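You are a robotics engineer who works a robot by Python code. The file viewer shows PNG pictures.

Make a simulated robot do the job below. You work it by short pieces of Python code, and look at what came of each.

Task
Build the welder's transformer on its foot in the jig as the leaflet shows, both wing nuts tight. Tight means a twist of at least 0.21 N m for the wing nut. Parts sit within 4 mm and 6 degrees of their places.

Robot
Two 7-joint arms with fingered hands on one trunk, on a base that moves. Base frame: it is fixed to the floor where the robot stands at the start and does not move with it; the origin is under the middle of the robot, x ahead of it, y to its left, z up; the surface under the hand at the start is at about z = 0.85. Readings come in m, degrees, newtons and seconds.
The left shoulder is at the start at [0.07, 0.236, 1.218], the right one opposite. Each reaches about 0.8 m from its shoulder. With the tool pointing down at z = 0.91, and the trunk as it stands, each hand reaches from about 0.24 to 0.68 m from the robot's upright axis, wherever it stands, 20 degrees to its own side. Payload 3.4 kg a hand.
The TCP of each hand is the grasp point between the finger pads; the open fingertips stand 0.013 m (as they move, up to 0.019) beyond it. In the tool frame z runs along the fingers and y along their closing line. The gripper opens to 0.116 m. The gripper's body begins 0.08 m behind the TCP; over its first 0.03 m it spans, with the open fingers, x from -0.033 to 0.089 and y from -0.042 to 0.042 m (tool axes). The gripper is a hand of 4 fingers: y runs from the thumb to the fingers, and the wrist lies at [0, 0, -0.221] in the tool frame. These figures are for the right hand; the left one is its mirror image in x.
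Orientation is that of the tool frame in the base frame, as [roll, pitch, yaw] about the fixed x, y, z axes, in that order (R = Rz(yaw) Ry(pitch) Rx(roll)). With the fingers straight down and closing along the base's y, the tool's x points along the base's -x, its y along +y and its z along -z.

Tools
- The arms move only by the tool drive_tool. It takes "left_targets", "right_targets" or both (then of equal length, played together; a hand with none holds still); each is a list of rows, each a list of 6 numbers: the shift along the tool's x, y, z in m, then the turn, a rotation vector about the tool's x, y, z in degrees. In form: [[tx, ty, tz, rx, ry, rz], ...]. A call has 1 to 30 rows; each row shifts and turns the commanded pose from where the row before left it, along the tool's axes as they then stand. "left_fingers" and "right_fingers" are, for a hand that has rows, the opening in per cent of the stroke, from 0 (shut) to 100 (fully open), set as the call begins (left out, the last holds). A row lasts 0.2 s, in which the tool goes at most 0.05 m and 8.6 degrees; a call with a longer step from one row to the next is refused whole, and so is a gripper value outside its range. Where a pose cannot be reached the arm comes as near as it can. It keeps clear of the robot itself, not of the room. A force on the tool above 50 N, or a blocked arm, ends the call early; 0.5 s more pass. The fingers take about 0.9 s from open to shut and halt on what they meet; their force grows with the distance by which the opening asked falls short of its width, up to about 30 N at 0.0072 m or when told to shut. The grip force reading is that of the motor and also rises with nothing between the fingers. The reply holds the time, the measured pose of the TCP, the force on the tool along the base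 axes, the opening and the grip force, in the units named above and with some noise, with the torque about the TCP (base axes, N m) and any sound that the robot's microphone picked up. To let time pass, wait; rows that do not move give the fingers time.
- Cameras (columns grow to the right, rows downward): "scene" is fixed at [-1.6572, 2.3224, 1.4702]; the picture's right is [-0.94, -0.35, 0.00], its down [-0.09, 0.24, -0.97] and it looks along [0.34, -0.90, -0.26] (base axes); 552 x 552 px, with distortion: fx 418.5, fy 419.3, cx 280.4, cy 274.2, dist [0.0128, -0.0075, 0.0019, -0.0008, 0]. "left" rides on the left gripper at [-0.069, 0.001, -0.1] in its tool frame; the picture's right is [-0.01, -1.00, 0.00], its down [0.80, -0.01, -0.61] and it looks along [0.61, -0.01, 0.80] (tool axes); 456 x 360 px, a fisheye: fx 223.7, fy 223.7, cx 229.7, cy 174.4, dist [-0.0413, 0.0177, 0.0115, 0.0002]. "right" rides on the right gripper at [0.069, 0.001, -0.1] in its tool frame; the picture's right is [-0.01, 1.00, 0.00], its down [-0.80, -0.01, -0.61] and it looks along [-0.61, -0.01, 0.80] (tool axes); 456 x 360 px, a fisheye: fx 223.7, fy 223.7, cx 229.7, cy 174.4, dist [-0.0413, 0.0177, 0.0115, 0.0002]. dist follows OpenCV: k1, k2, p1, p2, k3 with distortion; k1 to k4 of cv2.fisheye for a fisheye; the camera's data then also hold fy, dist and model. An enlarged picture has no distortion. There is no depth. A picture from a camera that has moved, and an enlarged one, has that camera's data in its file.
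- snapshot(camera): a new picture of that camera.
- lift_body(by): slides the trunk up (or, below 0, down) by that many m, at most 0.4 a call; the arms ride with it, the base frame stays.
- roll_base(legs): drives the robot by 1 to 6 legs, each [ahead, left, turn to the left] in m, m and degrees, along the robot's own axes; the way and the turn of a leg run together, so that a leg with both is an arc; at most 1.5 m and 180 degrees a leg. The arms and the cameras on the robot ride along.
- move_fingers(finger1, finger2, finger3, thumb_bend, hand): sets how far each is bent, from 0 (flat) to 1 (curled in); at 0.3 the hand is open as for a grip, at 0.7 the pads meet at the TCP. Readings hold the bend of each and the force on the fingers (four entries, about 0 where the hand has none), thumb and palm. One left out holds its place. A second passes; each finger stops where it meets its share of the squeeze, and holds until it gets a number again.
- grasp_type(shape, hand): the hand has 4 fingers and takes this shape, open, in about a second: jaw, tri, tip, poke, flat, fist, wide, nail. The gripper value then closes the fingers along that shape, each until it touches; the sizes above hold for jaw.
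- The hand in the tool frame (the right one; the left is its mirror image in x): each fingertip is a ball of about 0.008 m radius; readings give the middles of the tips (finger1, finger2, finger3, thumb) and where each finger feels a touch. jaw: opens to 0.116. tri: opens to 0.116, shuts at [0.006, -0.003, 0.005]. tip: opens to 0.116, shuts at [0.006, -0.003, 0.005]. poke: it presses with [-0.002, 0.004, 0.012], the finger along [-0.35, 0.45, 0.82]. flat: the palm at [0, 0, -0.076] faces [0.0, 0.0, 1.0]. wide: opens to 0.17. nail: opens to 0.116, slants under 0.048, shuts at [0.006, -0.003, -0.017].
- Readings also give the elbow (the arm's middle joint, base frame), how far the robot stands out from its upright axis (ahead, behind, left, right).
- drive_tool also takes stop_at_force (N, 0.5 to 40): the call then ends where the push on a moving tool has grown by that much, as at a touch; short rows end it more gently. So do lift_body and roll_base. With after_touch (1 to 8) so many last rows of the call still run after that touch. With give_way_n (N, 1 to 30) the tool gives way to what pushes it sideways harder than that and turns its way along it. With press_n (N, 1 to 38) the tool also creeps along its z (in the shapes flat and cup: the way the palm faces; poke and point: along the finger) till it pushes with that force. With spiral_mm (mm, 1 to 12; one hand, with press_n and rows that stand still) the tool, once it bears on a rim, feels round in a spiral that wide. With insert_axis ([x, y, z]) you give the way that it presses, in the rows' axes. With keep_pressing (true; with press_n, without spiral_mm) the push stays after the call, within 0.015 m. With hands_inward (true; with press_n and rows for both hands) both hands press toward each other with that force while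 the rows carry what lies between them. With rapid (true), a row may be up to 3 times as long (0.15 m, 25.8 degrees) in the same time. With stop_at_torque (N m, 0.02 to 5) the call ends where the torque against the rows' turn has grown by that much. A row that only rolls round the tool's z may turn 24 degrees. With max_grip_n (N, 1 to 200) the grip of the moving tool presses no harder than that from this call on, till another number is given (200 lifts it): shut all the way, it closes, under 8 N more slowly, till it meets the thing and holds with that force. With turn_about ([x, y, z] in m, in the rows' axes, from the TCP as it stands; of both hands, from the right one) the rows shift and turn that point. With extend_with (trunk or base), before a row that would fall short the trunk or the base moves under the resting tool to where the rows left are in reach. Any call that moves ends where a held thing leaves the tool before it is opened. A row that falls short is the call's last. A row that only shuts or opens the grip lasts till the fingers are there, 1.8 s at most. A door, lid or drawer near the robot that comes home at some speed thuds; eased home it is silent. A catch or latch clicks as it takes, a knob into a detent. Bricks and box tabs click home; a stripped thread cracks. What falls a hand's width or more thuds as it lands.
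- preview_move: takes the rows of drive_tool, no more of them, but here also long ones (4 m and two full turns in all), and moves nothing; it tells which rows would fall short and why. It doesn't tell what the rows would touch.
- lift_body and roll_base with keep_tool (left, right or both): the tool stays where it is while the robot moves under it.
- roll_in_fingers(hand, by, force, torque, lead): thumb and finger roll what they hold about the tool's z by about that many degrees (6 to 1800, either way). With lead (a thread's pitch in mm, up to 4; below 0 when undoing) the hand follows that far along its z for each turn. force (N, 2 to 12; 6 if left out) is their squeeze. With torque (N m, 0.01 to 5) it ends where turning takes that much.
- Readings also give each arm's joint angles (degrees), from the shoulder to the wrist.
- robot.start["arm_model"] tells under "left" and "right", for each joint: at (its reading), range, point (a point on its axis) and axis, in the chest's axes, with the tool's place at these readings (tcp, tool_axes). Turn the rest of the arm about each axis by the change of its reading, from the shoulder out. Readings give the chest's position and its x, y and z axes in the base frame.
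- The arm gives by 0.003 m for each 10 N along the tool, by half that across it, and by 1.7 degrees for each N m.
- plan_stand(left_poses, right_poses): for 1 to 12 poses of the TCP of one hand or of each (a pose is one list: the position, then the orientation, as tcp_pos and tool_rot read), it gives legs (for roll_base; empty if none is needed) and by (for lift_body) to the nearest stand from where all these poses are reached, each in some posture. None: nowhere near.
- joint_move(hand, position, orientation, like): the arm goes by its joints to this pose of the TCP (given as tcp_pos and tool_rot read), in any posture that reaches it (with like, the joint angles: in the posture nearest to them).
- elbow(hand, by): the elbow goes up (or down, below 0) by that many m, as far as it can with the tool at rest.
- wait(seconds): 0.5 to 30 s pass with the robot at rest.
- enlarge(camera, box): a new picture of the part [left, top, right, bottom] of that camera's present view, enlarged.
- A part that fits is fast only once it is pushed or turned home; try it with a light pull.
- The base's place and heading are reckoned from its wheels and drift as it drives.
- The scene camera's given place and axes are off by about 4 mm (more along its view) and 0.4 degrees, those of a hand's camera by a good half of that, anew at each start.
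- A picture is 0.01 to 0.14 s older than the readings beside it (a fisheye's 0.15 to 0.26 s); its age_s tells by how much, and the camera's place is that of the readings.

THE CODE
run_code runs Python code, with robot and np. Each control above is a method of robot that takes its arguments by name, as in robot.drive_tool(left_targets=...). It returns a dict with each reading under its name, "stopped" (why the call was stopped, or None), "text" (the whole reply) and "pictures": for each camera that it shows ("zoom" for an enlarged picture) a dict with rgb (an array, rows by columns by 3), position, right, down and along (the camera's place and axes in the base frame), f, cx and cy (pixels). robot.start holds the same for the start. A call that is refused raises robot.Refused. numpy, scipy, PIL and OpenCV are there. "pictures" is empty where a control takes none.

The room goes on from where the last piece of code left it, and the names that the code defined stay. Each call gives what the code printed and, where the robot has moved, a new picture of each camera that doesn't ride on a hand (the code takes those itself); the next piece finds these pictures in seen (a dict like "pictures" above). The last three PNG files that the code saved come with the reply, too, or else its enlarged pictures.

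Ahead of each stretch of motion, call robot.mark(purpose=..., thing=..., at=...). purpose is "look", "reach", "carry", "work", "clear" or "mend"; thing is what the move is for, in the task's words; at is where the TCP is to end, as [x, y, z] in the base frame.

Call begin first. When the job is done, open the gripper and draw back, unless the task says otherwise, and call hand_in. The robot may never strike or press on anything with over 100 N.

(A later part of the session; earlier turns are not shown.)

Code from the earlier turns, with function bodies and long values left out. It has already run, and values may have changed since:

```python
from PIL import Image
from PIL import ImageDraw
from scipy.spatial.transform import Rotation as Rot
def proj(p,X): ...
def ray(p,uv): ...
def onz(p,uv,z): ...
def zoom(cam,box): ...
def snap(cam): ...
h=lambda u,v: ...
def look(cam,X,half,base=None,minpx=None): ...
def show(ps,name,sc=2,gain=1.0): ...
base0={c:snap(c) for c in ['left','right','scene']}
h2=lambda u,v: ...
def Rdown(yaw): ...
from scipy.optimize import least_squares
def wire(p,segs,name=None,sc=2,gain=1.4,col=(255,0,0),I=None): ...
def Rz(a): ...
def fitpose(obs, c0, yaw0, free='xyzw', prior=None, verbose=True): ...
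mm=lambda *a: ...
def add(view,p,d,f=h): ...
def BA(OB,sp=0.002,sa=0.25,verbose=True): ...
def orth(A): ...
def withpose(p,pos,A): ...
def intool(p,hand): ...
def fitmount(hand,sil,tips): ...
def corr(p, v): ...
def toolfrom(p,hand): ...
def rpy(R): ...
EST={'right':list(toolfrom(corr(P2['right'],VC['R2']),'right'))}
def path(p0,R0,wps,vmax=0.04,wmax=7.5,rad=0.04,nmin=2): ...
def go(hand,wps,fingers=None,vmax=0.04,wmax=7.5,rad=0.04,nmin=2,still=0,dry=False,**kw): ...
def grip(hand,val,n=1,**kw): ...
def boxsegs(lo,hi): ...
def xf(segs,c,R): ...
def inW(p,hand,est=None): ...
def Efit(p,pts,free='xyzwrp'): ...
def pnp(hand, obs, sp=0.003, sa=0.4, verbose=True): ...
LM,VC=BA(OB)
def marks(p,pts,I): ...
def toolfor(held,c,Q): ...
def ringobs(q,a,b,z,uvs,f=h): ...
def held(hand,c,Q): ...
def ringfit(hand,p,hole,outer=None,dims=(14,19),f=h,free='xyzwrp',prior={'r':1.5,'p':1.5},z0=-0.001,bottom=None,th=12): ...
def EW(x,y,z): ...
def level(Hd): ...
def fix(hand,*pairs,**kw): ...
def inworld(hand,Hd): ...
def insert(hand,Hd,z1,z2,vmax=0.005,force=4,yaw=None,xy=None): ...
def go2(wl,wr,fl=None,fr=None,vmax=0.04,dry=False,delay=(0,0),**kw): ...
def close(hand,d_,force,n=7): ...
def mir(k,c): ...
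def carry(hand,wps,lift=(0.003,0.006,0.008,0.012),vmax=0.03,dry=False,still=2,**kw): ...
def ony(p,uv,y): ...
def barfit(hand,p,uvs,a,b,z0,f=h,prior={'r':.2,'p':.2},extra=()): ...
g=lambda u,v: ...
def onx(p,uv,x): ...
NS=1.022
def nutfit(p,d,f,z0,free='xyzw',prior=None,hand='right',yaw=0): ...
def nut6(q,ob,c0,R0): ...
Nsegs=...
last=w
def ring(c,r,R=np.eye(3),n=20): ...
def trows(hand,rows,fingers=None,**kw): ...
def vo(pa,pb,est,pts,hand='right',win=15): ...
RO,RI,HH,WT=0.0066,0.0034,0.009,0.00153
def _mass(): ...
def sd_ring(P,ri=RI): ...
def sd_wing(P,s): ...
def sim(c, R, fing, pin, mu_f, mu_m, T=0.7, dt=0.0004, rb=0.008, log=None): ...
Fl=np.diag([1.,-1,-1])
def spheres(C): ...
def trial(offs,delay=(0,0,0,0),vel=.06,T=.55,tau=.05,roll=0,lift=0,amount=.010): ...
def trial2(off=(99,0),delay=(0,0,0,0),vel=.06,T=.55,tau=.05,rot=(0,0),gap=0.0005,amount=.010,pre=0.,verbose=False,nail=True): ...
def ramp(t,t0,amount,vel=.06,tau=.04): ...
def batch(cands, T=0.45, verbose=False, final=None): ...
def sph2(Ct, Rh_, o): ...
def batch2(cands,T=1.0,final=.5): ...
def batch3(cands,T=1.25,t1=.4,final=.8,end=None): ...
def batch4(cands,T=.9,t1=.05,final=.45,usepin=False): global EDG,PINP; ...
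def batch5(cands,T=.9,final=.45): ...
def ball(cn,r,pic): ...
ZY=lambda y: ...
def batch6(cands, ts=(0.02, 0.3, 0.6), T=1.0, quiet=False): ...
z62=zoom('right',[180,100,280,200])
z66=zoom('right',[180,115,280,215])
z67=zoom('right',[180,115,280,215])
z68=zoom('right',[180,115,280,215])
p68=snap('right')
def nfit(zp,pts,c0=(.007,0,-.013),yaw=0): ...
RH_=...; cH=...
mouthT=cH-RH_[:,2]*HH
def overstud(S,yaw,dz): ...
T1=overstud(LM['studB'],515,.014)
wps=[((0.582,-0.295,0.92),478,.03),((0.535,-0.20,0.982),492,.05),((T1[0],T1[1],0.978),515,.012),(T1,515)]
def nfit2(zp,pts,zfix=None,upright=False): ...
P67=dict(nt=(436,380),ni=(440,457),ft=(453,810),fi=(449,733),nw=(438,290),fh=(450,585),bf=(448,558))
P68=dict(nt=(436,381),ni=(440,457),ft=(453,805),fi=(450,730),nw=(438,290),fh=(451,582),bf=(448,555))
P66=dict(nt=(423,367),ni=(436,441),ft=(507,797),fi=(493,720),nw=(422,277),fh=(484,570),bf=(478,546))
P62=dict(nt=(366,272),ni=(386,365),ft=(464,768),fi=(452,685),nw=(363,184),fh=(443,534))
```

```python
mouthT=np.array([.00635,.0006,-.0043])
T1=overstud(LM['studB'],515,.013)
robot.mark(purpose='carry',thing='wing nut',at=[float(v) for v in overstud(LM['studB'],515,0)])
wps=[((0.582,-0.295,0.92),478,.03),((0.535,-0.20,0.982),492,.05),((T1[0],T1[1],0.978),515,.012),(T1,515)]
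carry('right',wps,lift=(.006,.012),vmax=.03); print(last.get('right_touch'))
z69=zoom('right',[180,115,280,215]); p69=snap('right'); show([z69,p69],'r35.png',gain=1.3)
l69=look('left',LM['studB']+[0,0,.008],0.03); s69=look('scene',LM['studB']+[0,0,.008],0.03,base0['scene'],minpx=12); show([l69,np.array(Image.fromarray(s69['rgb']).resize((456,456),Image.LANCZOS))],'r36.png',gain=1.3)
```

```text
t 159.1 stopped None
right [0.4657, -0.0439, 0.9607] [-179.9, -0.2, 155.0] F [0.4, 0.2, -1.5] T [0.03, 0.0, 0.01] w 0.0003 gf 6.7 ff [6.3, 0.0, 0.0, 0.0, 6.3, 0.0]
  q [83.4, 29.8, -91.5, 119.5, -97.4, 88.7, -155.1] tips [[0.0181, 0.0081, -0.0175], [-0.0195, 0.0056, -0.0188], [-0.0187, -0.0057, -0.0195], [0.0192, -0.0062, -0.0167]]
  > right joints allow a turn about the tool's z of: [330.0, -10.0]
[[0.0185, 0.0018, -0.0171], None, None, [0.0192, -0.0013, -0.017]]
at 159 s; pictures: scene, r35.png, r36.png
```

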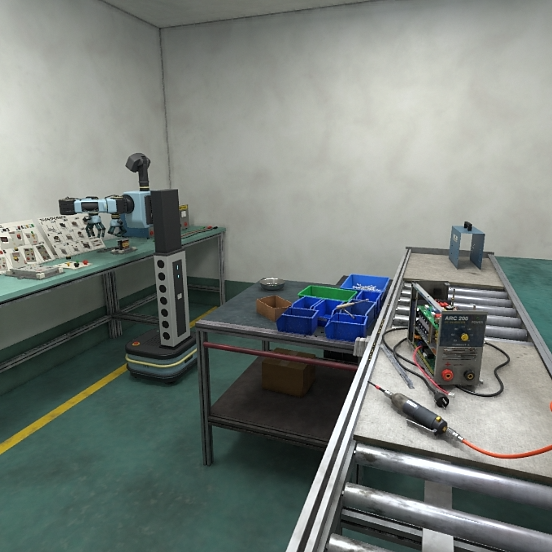

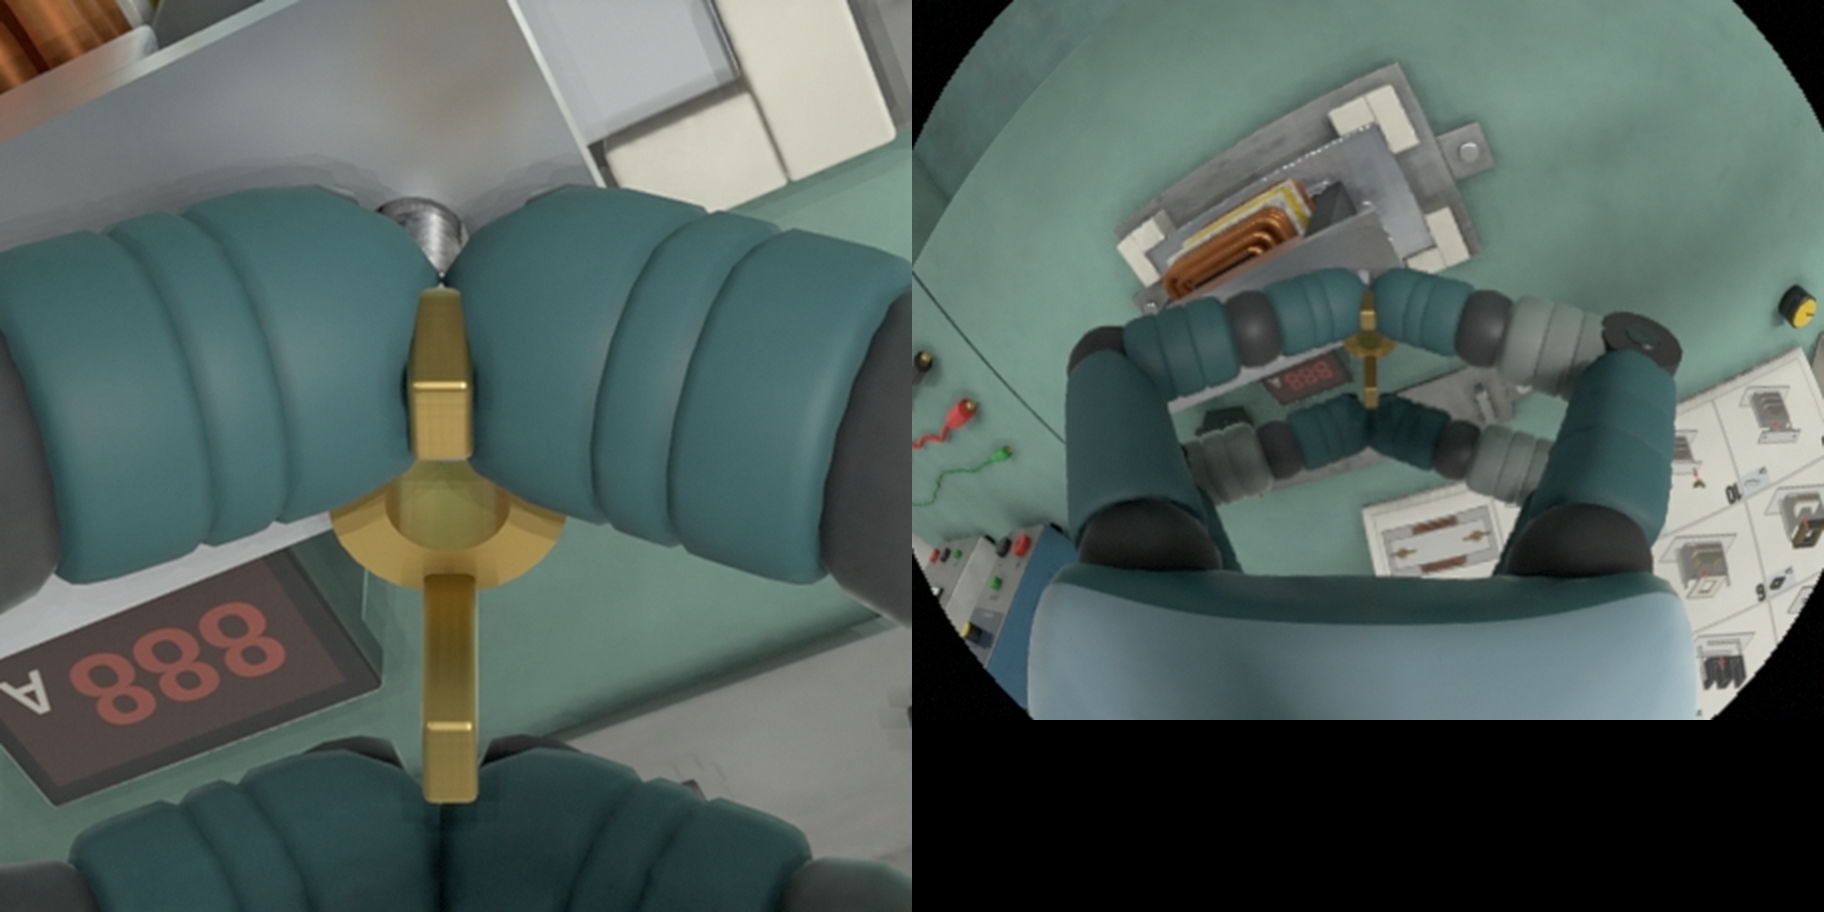

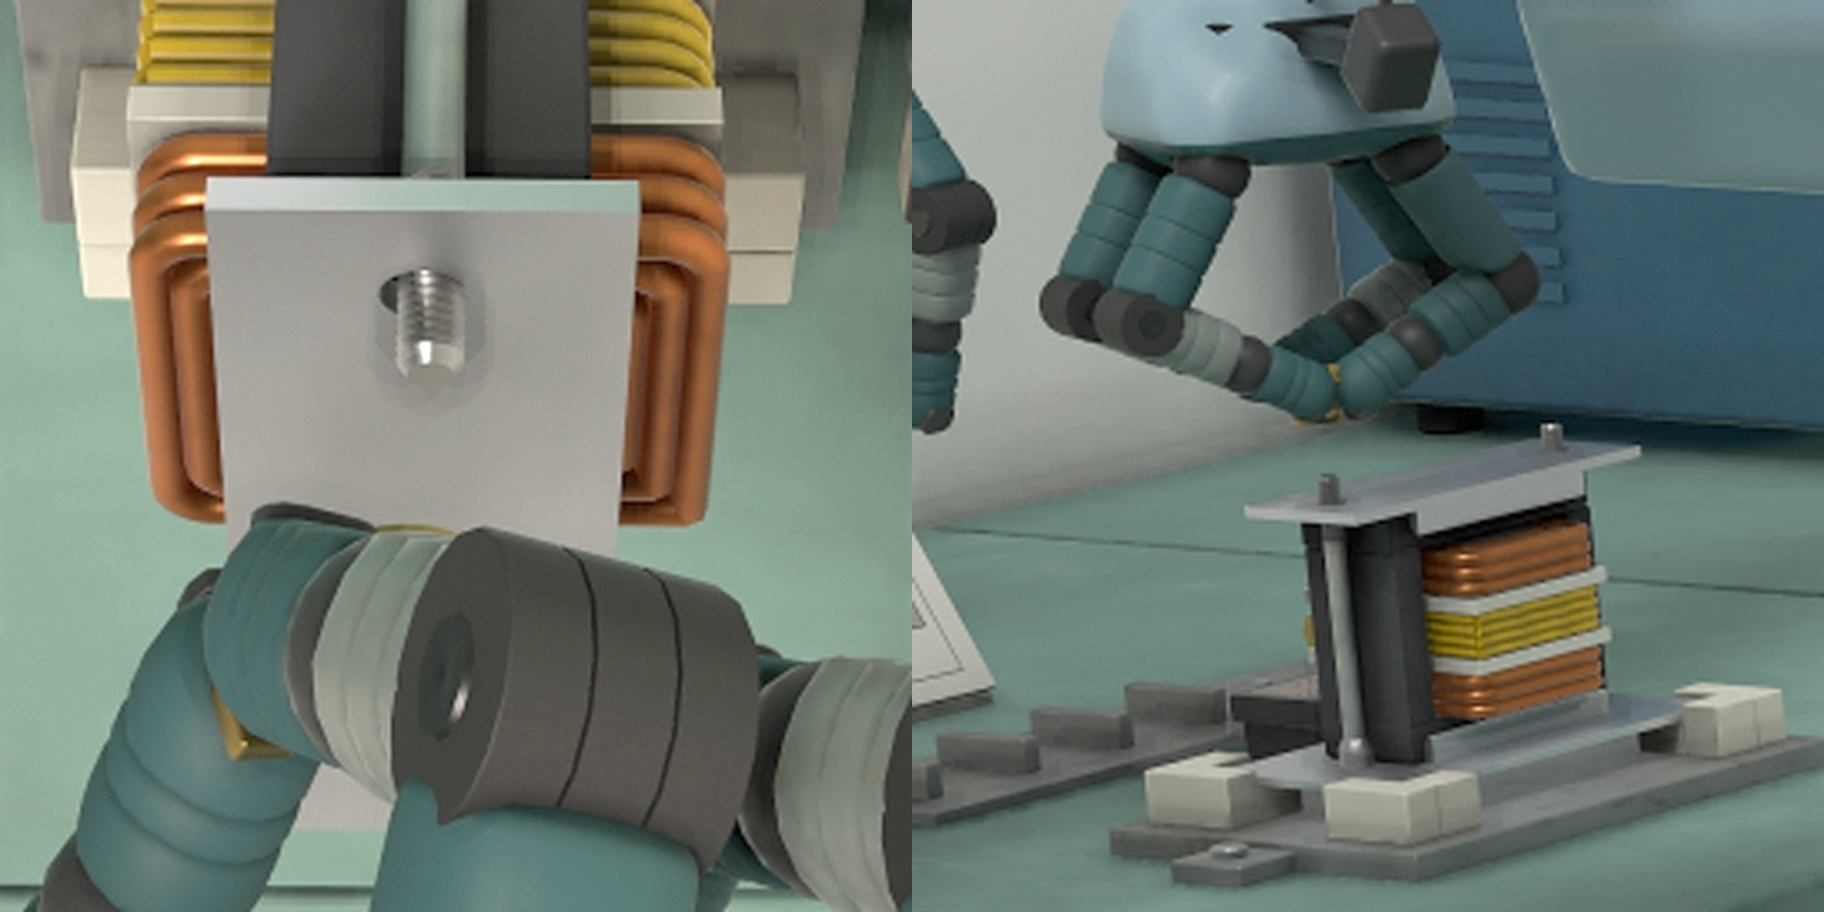

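```python
zw=zoom('right',[90,20,300,230]); qw=inW(zw,'right')
I=wire(qw,[],sc=2); D=ImageDraw.Draw(I)
for k,X in LM.items():
    u=(proj(qw,X[None])[0]+.5)*2-.5
    if 0<u[0]<912 and 0<u[1]<912: D.ellipse([u[0]-2,u[1]-2,u[0]+2,u[1]+2],fill=(255,0,0)); D.text((u[0]+4,u[1]),k,fill=(255,255,0))
I.save('r37.png'); print({k:v.round(4).tolist() for k,v in LM.items()})
zs=zoom('right',[212,125,242,155]); show([zs],'r38.png',gain=1.3)
nfit2(z69,dict(nt=(440,385),ni=(443,459),ft=(451,801),fi=(449,726),nw=(439,291),fh=(450,577),bf=(448,550)),zfix=-13.1)
```

```text
{'studA': [0.4611, -0.1327, 0.9497], 'studB': [0.4605, -0.043, 0.9499], 'f--': [0.4295, -0.1532, 0.8695], 'f-+': [0.4292, -0.0244, 0.8704], 'f+-': [0.4925, -0.1531, 0.8698], 'f++': [0.4916, -0.0239, 0.8706], 'jb-+': [0.4087, -0.0034, 0.8565], 'blk--': [0.4281, -0.1375, 0.8723], 'blk-+': [0.4278, -0.0387, 0.8713], 'blk++': [0.5054, -0.038, 0.8713], 'blk+-': [0.5056, -0.1366, 0.8707], 'blk-+o': [0.4441, -0.0113, 0.8721], 'blk--o': [0.4453, -0.1538, 0.8705], 'jb+-': [0.5133, -0.1728, 0.8558], 's1a': [0.6007, -0.1379, 0.8667], 's1b': [0.6009, -0.1167, 0.8666], 's1c': [0.6319, -0.1376, 0.8666], 's1d': [0.632, -0.1164, 0.8666], 's1A': [0.5872, -0.1545, 0.8666], 's1B': [0.5873, -0.1003, 0.8664], 's1C': [0.6456, -0.1539, 0.8665], 's1D': [0.6454, -0.0997, 0.8666], 's2a': [0.6005, -0.0628, 0.8668], 's2b': [0.6005, -0.0416, 0.8667], 's2c': [0.6315, -0.0623, 0.8666], 's2d': [0.6317, -0.0411, 0.8665], 's2A': [0.587, -0.0795, 0.8665], 's2C': [0.6452, -0.0788, 0.8665], 's2D': [0.6452, -0.0244, 0.8664], 's2B': [0.5867, -0.0251, 0.8666], 'nut1': [0.6169, -0.2194, 0.8604], 'nut2': [0.6253, -0.1903, 0.8604], 'pin': [0.6165, -0.1822, 0.8571], 'rk--': [0.5873, -0.2374, 0.851], 'rk+-': [0.6473, -0.2373, 0.8507], 'cA1': [0.3945, -0.2947, 0.8614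], 'cA2': [0.4031, -0.2759, 0.8616], 'cA3': [0.4313, -0.2885, 0.8615], 'cA4': [0.4227, -0.3079, 0.8614], 'cA5': [0.39, -0.2968, 0.8615], 'cA6': [0.4014, -0.2714, 0.8615], 'cA7': [0.436, -0.2869, 0.8613], 'cA8': [0.4246, -0.3126, 0.8614], 'E1': [0.5326, -0.3406, 0.9075], 'E3': [0.539, -0.3333, 0.9081], 'E5': [0.5528, -0.3184, 0.9069], 'E6': [0.5309, -0.2982, 0.9068], 'E7': [0.5659, -0.3038, 0.907], 'E8': [0.5437, -0.2837, 0.9067], 'E9': [0.5797, -0.2886, 0.9076], 'E12': [0.5306, -0.2984, 0.8608], 'E13': [0.5863, -0.2814, 0.9074], 'E15': [0.5644, -0.2614, 0.8504], 'jb--': [0.4092, -0.1731, 0.8558], 'b1': [0.417, -0.1658, 0.872], 'b2': [0.5055, -0.1654, 0.872], 'b3': [0.4165, -0.1378, 0.872], 'b4': [0.4936, -0.1373, 0.872], 'b5': [0.4769, -0.1536, 0.872], 'b6': [0.4452, -0.1657, 0.872], 'b7': [0.4767, -0.1657, 0.872], 'n+': [0.4758, -0.1275, 0.9285], 'n-': [0.446, -0.1279, 0.9285], 'n2+': [0.4756, -0.1175, 0.9285], 'n2-': [0.4458, -0.1179, 0.9285], 'm2+': [0.4751, -0.0775, 0.9276], 'm2-': [0.4455, -0.0779, 0.9276], 'm+': [0.4755, -0.0975, 0.9276], 'm-': [0.4455, -0.0979, 0.9276], 'f+': [0.4751, -0.0575, 0.9285], 'f-': [0.4451, -0.0579, 0.9285], 'Lblk--': [0.4928, -0.0393, 0.8723], 'Lblk--o': [0.4766, -0.0232, 0.8705], 'Lblk+-': [0.4162, -0.0399, 0.8707], 'Lb1': [0.504, -0.0113, 0.872], 'Lb2': [0.4165, -0.0119, 0.872], 'Lb3': [0.5043, -0.0393, 0.872], 'Lb4': [0.4281, -0.0397, 0.872], 'Lb5': [0.4449, -0.0234, 0.872], 'Ln+': [0.445, -0.0479, 0.9285], 'Ln-': [0.4748, -0.0475, 0.9285], 'Ln2+': [0.4452, -0.0579, 0.9285], 'Ln2-': [0.475, -0.0575, 0.9285], 'Lm+': [0.4453, -0.0779, 0.9276], 'Lm-': [0.4753, -0.0775, 0.9276], 'Lm2+': [0.4457, -0.0979, 0.9276], 'Lm2-': [0.4753, -0.0975, 0.9276], 'Lf+': [0.4457, -0.1179, 0.9285], 'Lf-': [0.4757, -0.1175, 0.9285], 'sw': [0.5776, -0.1862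, 0.8736]}
[  6.47   0.56 -13.1   -0.38   2.07  -0.68] cost 0.023
at 159 s; pictures: r37.png, r38.png
```

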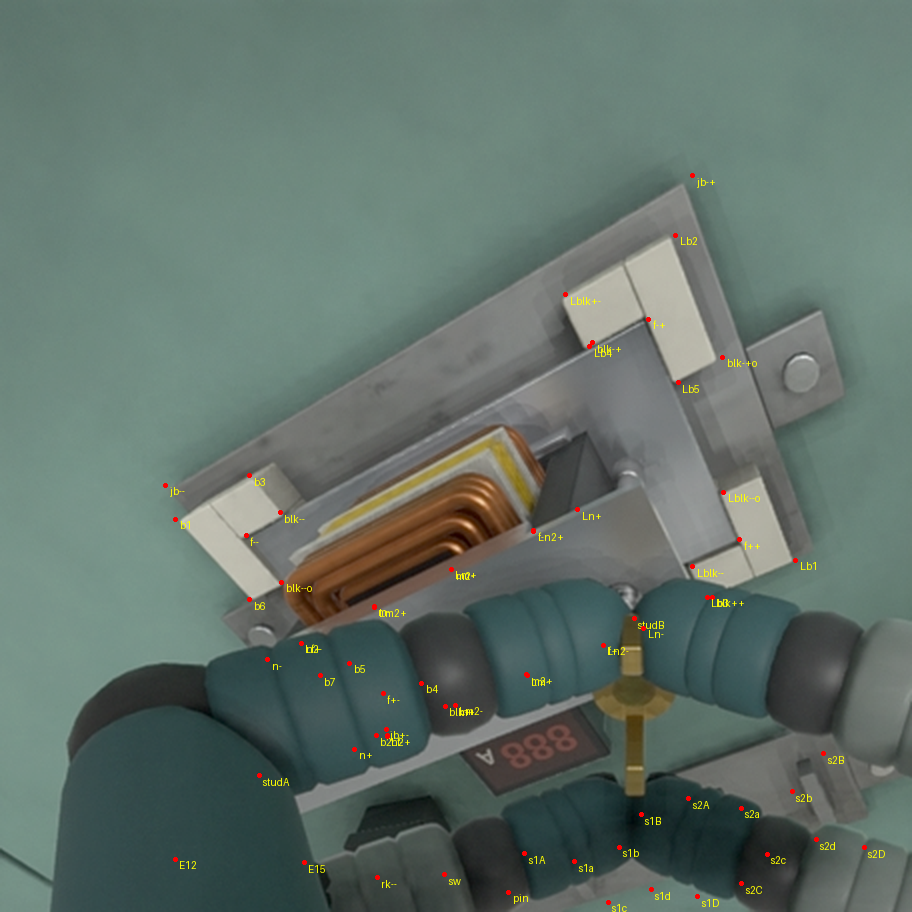

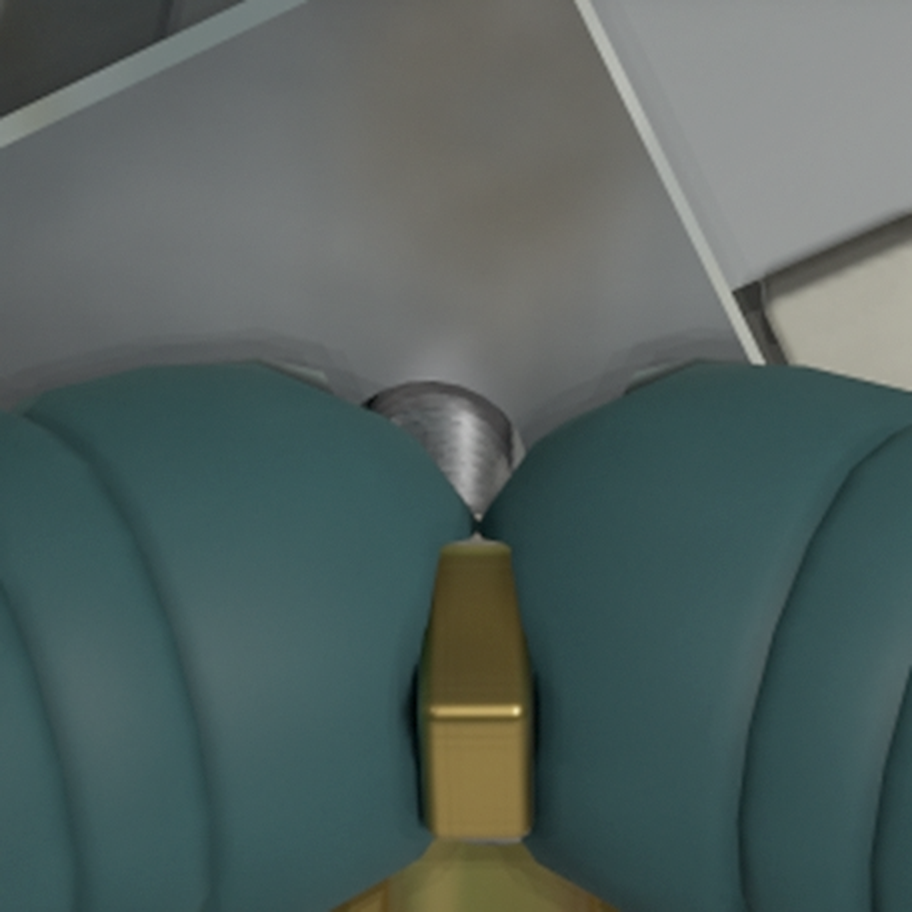

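```python
print('EST before',EST['right'][0])
fix('right',(zw,{'Lb2':(671,236),'Lblk+-':(562,298),'Lb4':(587,349),'Lb5':(675,384),'blk-+o':(717,358),'Lb1':(794,561),'Lblk--o':(722,491),'b3':(250,477),'b1':(178,522),'b6':(252,598),'blk--':(280,512)},h),sa=0.2)
t_,R_=EST['right']; print('studB in tool',(R_.T@(LM['studB']-t_))*1000)
qs=intool(zs,'right'); zp=t_[2]-0.942
for dz in (-.001,0,.001):
    a=onz(qs,h(434,392),zp+dz); b=onz(qs,h(514,462),zp+dz); print('near edge',a*1000,'right edge',b*1000)
print('left cam: stud',ony(l69,h(431,365),-0.043)*1000,'hub near edge',ony(l69,h(411,525),-0.043+.0066)*1000, 'stud top centre',ony(l69,h(431,374),-0.043)*1000)
l70=look('left',LM['studB']+[0,0,.008],0.016); s70=look('scene',LM['studB']+[0,0,.008],0.01,base0['scene'],minpx=8)
uv=proj(s70,(LM['studB']+[0,0,.006])[None])[0]; I=wire(s70,[],sc=8); print(uv,s70['f']); show([np.array(Image.fromarray(l70['rgb']).resize((912,912),Image.LANCZOS)),np.array(I.crop([int(8*uv[0]-500),int(8*uv[1]-456),int(8*uv[0]+412),int(8*uv[1]+456)]))],'r39.png',1)
```

```text
EST before [ 0.466  -0.0462  0.9586]
pnp corr [-0.03  1.3   0.89 -0.33  0.01 -0.22] res [0.2  0.32 0.23 0.12 0.44 0.48 0.51 0.1  0.47 0.53 0.47]
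 tool [ 0.466  -0.0449  0.9595] [-179.7     0.13  154.78]
studB in tool [ 5.7904 -0.5363  9.5783]
near edge [ 9.1429 -1.4848 16.4884] right edge [ 6.1475  1.5254 16.4884]
near edge [ 8.6227 -1.5077 17.4884] right edge [ 5.6014  1.5285 17.4884]
near edge [ 8.1026 -1.5306 18.4884] right edge [ 5.0554  1.5317 18.4884]
left cam: stud [457.9067 -43.     952.3482] hub near edge [456.5619 -36.4    969.6748] stud top centre [457.9215 -43.     953.1584]
[269.5591 273.8866] 6619.3
at 159 s; pictures: r39.png
```

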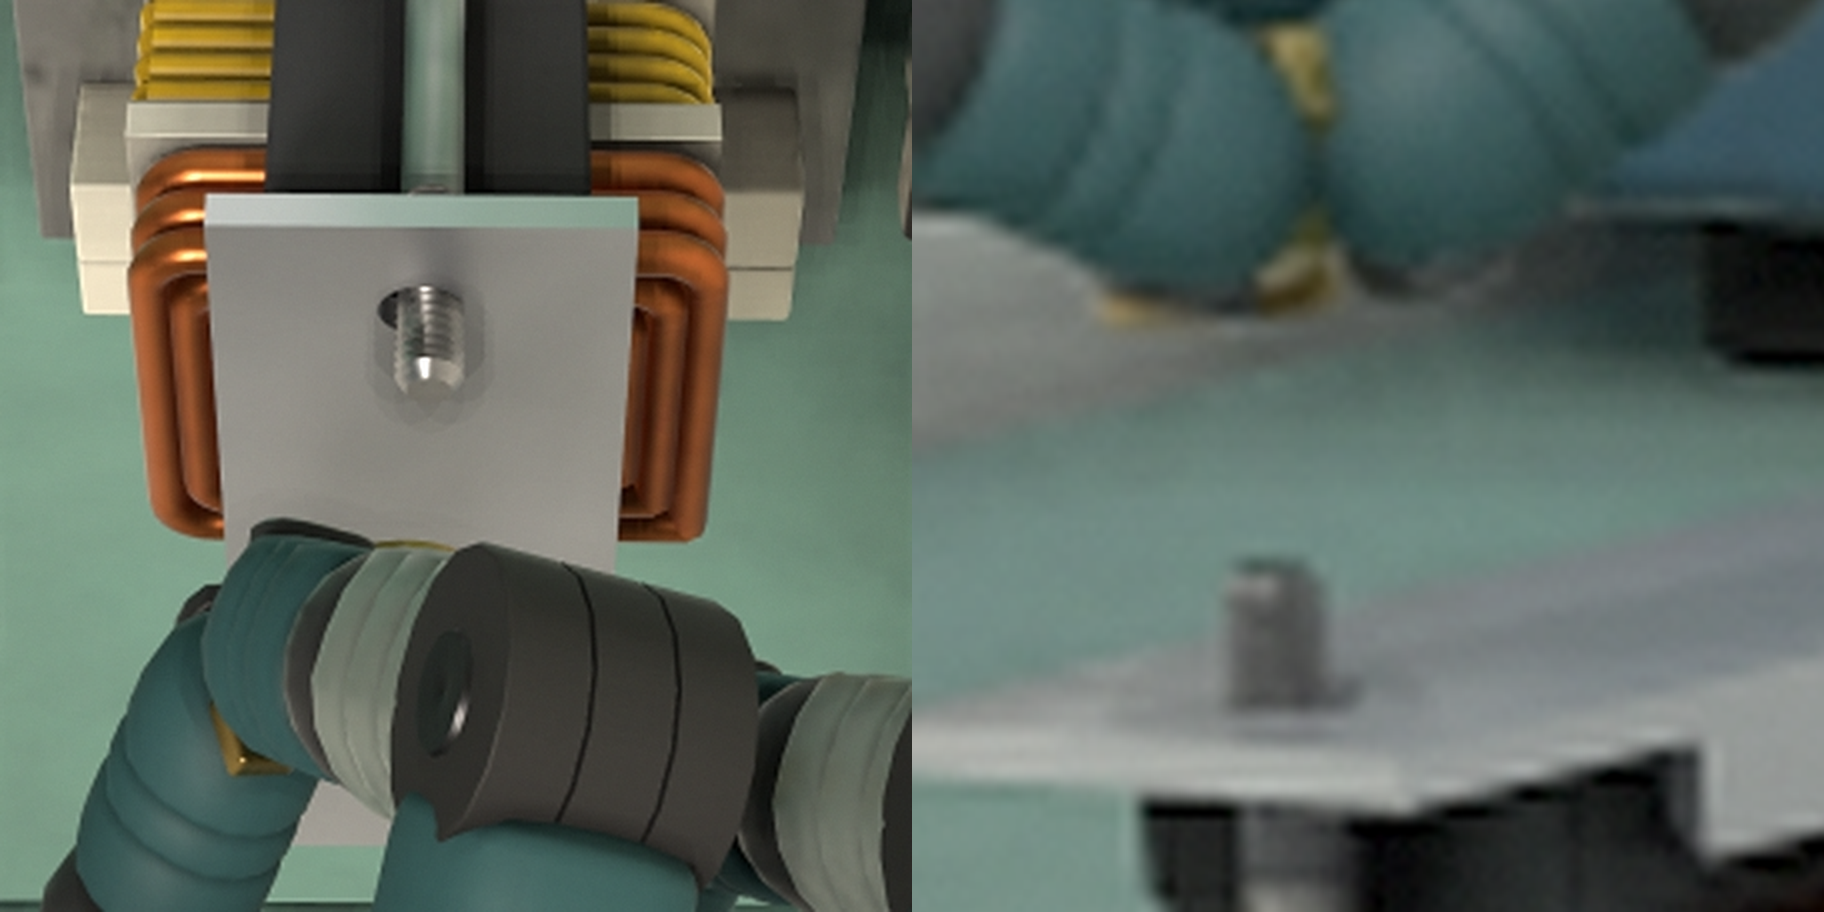

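```python
trows('right',[[-.0009,-.0011,.003],[-.0008,-.001,.005],[0,0,.0035],[0,0,.0015],[0,0,0],[0,0,0]])
def sideviews(S,name):
    l=look('left',S+[0,0,.002],0.012); s=look('scene',S,0.01,base0['scene'],minpx=8)
    uv=proj(s,(S+[0,0,.002])[None])[0]; I=wire(s,[],sc=8); box=[int(8*uv[0]-500),int(8*uv[1]-456),int(8*uv[0]+412),int(8*uv[1]+456)]
    show([np.array(wire(l,[],sc=2)),np.array(I.crop(box))],name,1); return l,s,box
l71,s71,bx=sideviews(LM['studB'],'r40.png'); z71=zoom('right',[180,115,280,215]); show([z71],'r41.png',gain=1.3)
vv=proj(s71,np.array([LM['studB'],LM['studB']+[0,0,.01]])); print('vertical in scene',(vv[1]-vv[0])*8)
```

```text
t 160.4 stopped None
right [0.4659, -0.0468, 0.9473] [-180.0, -0.2, 154.9] F [0.8, -0.6, -0.5] T [-0.02, -0.02, 0.0] w 0.0003 gf 6.8 ff [6.3, 0.0, 0.0, 0.0, 6.3, 0.1]
  q [82.2, 30.3, -92.7, 119.3, -99.1, 87.5, -155.5] tips [[0.0181, 0.0081, -0.0175], [-0.0195, 0.0056, -0.0188], [-0.0187, -0.0057, -0.0195], [0.0192, -0.0062, -0.0167]]
  > right joints allow a turn about the tool's z of: [330.0, -10.0]
  est [ 0.4666 -0.0476  0.9465] [-179.7     0.13  154.78]
vertical in scene [ -17.3228 -174.9117]
at 160 s; pictures: scene, r40.png, r41.png
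```

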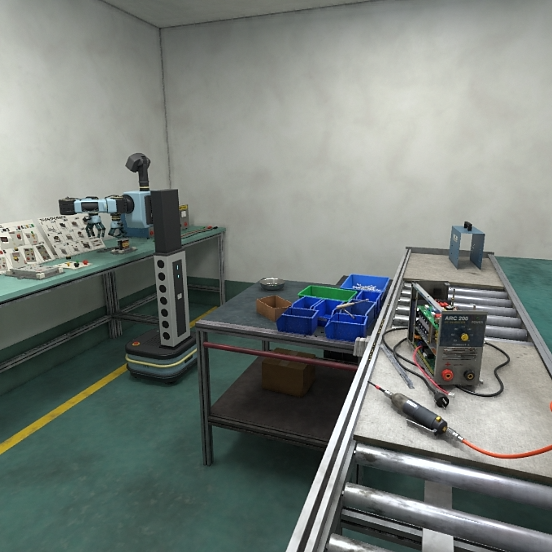

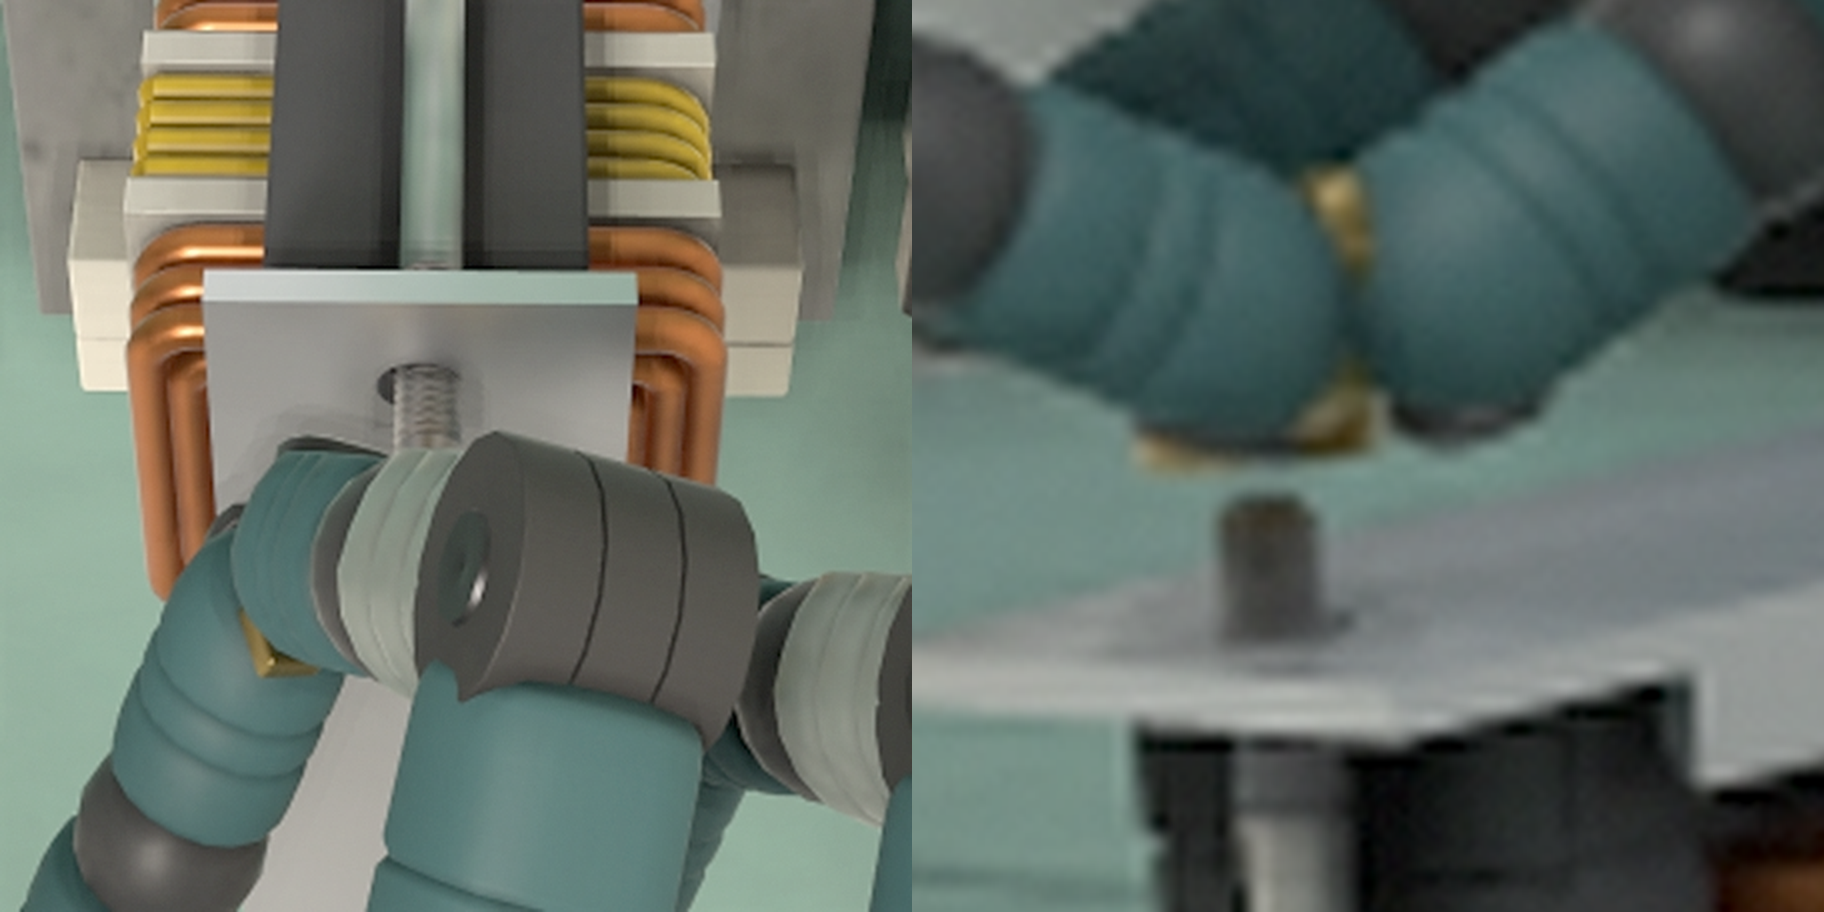

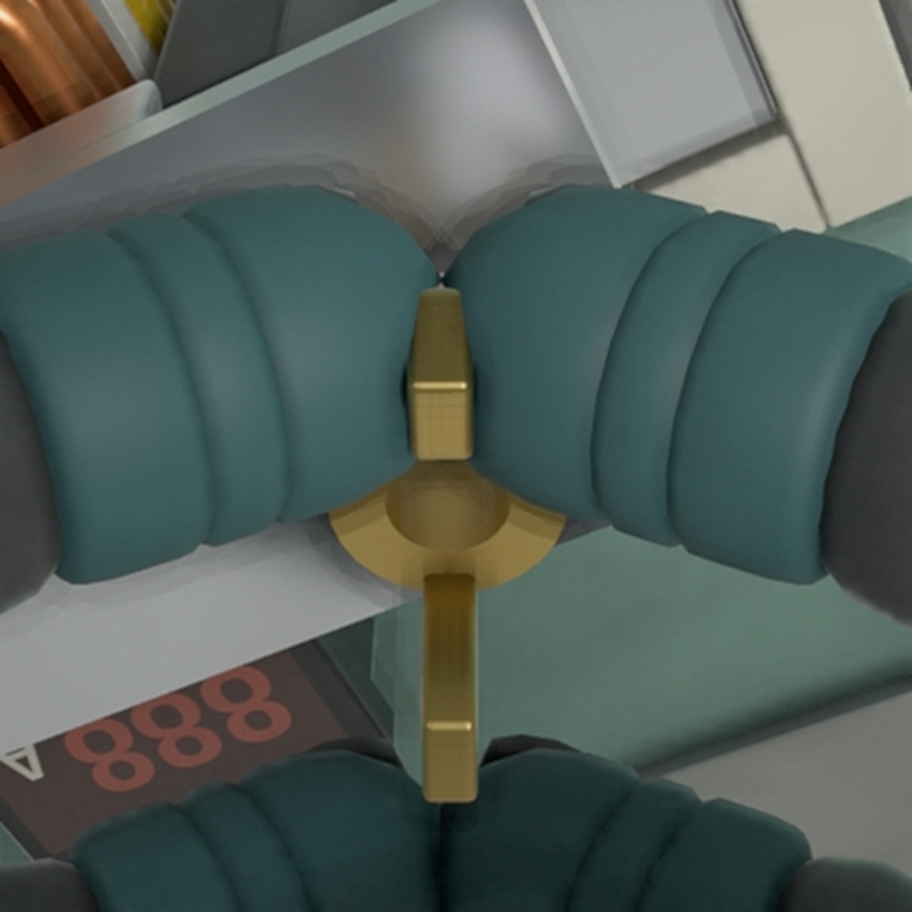

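```python
t_,R_=EST['right']
wt=np.array([.0065+.0141,.0003,-.0131-.0092])
for nm,pic,uv,yy in (('l69',l69,(238,758),-.0449),('l71',l71,(269,676),-.0476)):
    print(nm,'wing top corner',ony(pic,h(*uv),yy+(R_@wt)[1])*1000, 'stud',ony(pic,h(431,320) if nm=='l69' else h(427,415),-.043)*1000)
print('expected corner minus mouth',(R_@(wt-np.array([.0068,.0006,-.0041])))*1000)
for pic,zt,pts in ((z69,.0185,dict(side=[(20,152),(340,3)],end=[(515,5),(595,180)],far=[(10,650),(320,535)])),(z71,.0055,dict(side=[(20,197),(410,17)],end=[(528,5),(613,185)],far=[(10,740),(410,603)]))):
    q=intool(pic,'right'); out={}
    for k,(a,b) in pts.items():
        A,B=onz(q,h(*a),zt),onz(q,h(*b),zt); n=np.cross(B-A,[0,0,1]); n/=np.linalg.norm(n); out[k]=(round(1000*float(n@(np.array([.0068,.0006,zt])-A)),2),n[:2].round(3))
    print(out)
```

```text
l69 wing top corner [443.9243 -35.7228 988.1146] stud [457.832  -43.     948.2422]
l71 wing top corner [445.4595 -38.4228 973.3083] stud [457.5828 -43.     948.26  ]
expected corner minus mouth [-12.6086   5.7133  18.1701]
{'side': (-16.67, array([ 0.906, -0.424])), 'end': (-10.12, array([0.412, 0.911])), 'far': (20.19, array([ 0.912, -0.409]))}
{'side': (-18.63, array([ 0.905, -0.426])), 'end': (-12.82, array([0.426, 0.905])), 'far': (19.72, array([ 0.918, -0.396]))}
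at 160 s; pictures: none, as the robot has not moved
```

```python
t_,R_=EST['right']; d=R_.T@np.array([-.0003,-.0004,0])
trows('right',[[d[0],d[1],.0012],[0,0,.0013],[0,0,.0011],[0,0,0],[0,0,0],[0,0,0]]); print(last.get('right_touch'),last.get('right_mean force'))
l72,s72,bx=sideviews(LM['studB'],'r42.png'); z72=zoom('right',[180,115,280,215]); show([z72],'r43.png',gain=1.3)
```

```text
t 161.7 stopped None
right [0.4663, -0.0466, 0.9441] [-180.0, -0.2, 154.9] F [0.5, 0.1, 0.1] T [0.03, 0.02, 0.0] w 0.0003 gf 7.0 ff [6.5, 0.1, 0.1, 0.1, 6.3, 0.0]
  q [81.9, 30.4, -93.1, 119.4, -99.7, 87.1, -155.5] tips [[0.0181, 0.0081, -0.0175], [-0.0195, 0.0056, -0.0188], [-0.0187, -0.0057, -0.0195], [0.0192, -0.0062, -0.0167]]
  > right joints allow a turn about the tool's z of: [340.0, -10.0]
  est [ 0.4663 -0.048   0.9429] [-179.7     0.13  154.78]
[[0.0172, 0.0013, -0.0166], None, None, [0.0193, -0.0009, -0.0176]] [0.1, -0.12, 0.01]
at 162 s; pictures: scene, r42.png, r43.png
```

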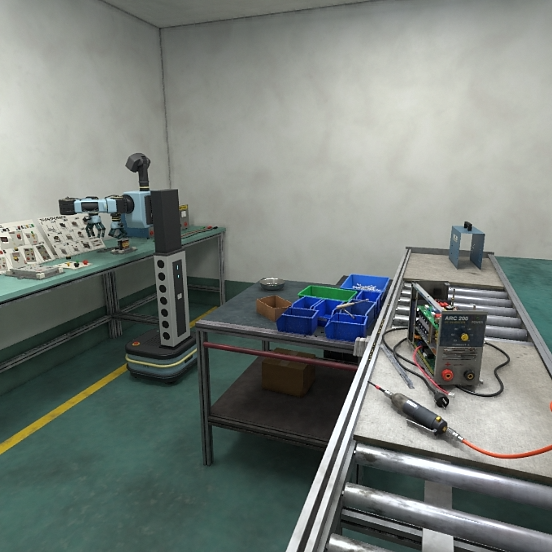

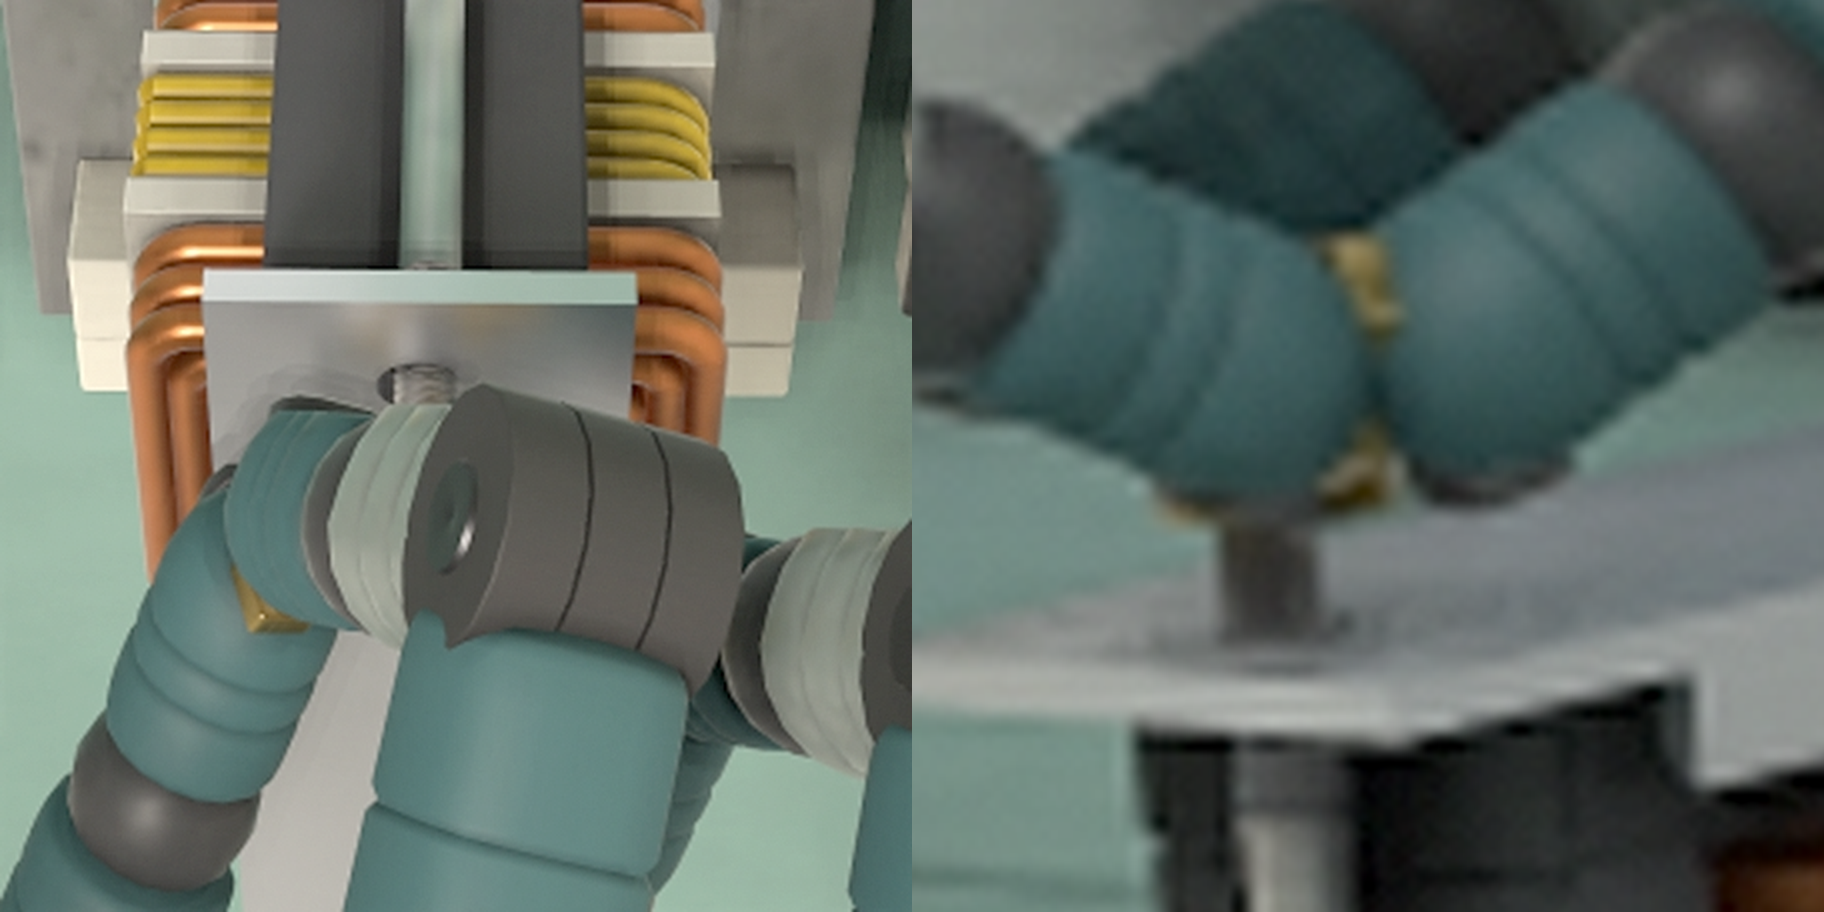

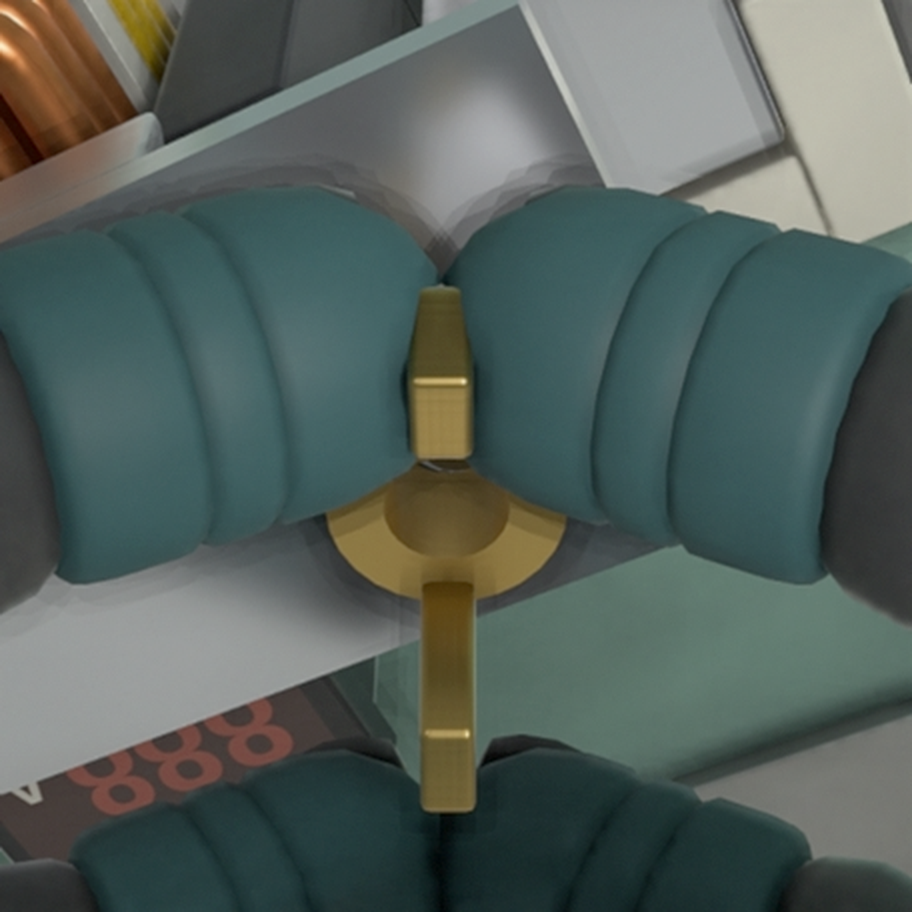

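```python
AX=[0.0069,0.0005,-0.005]
def turn(deg,dz,step=12,still=2,ax=None,**kw):
    n=int(np.ceil(abs(deg)/step+.7)); w=np.ones(n); w[0]=.6; w[-1]=.6; w/=w.sum()
    rows=[[0,0,dz*a,0,0,deg*a] for a in w]+[[0]*6]*still
    r=trows('right',rows,turn_about=list(ax or AX),**kw); print(' touch',r.get('right_touch'),'meanF',r.get('right_mean force')); return r
robot.mark(purpose='work',thing='wing nut',at=[0.4605,-0.043,0.943])
try: turn(100,.0004)
except robot.Refused as e: print('refused',e); turn(100,.0004,step=8.3)
l73,s73,bx=sideviews(LM['studB'],'r44.png'); z73=zoom('right',[180,115,280,215]); show([z73],'r45.png',gain=1.3)
```

```text
t 164.4 stopped None
right [0.4561, -0.0488, 0.9441] [179.9, 0.2, 55.0] F [0.5, 0.5, -0.5] T [0.02, 0.0, 0.02] w 0.0003 gf 6.4 ff [7.0, 0.0, 0.2, 0.1, 7.0, 0.0]
  q [77.4, 30.9, -89.1, 121.6, -102.2, 91.0, -54.6] tips [[0.0194, 0.0064, -0.018], [-0.0195, 0.0056, -0.0188], [-0.0187, -0.0057, -0.0195], [0.0192, -0.0062, -0.0167]]
  > right joints allow a turn about the tool's z of: [230.0, -120.0]
  est [ 0.4561 -0.0502  0.9429] [-179.8     0.53   54.88]
 touch [[0.0193, 0.0021, -0.0183], None, None, [0.0192, -0.0004, -0.018]] meanF [-0.08, 0.21, -0.11]
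at 164 s; pictures: scene, r44.png, r45.png
```

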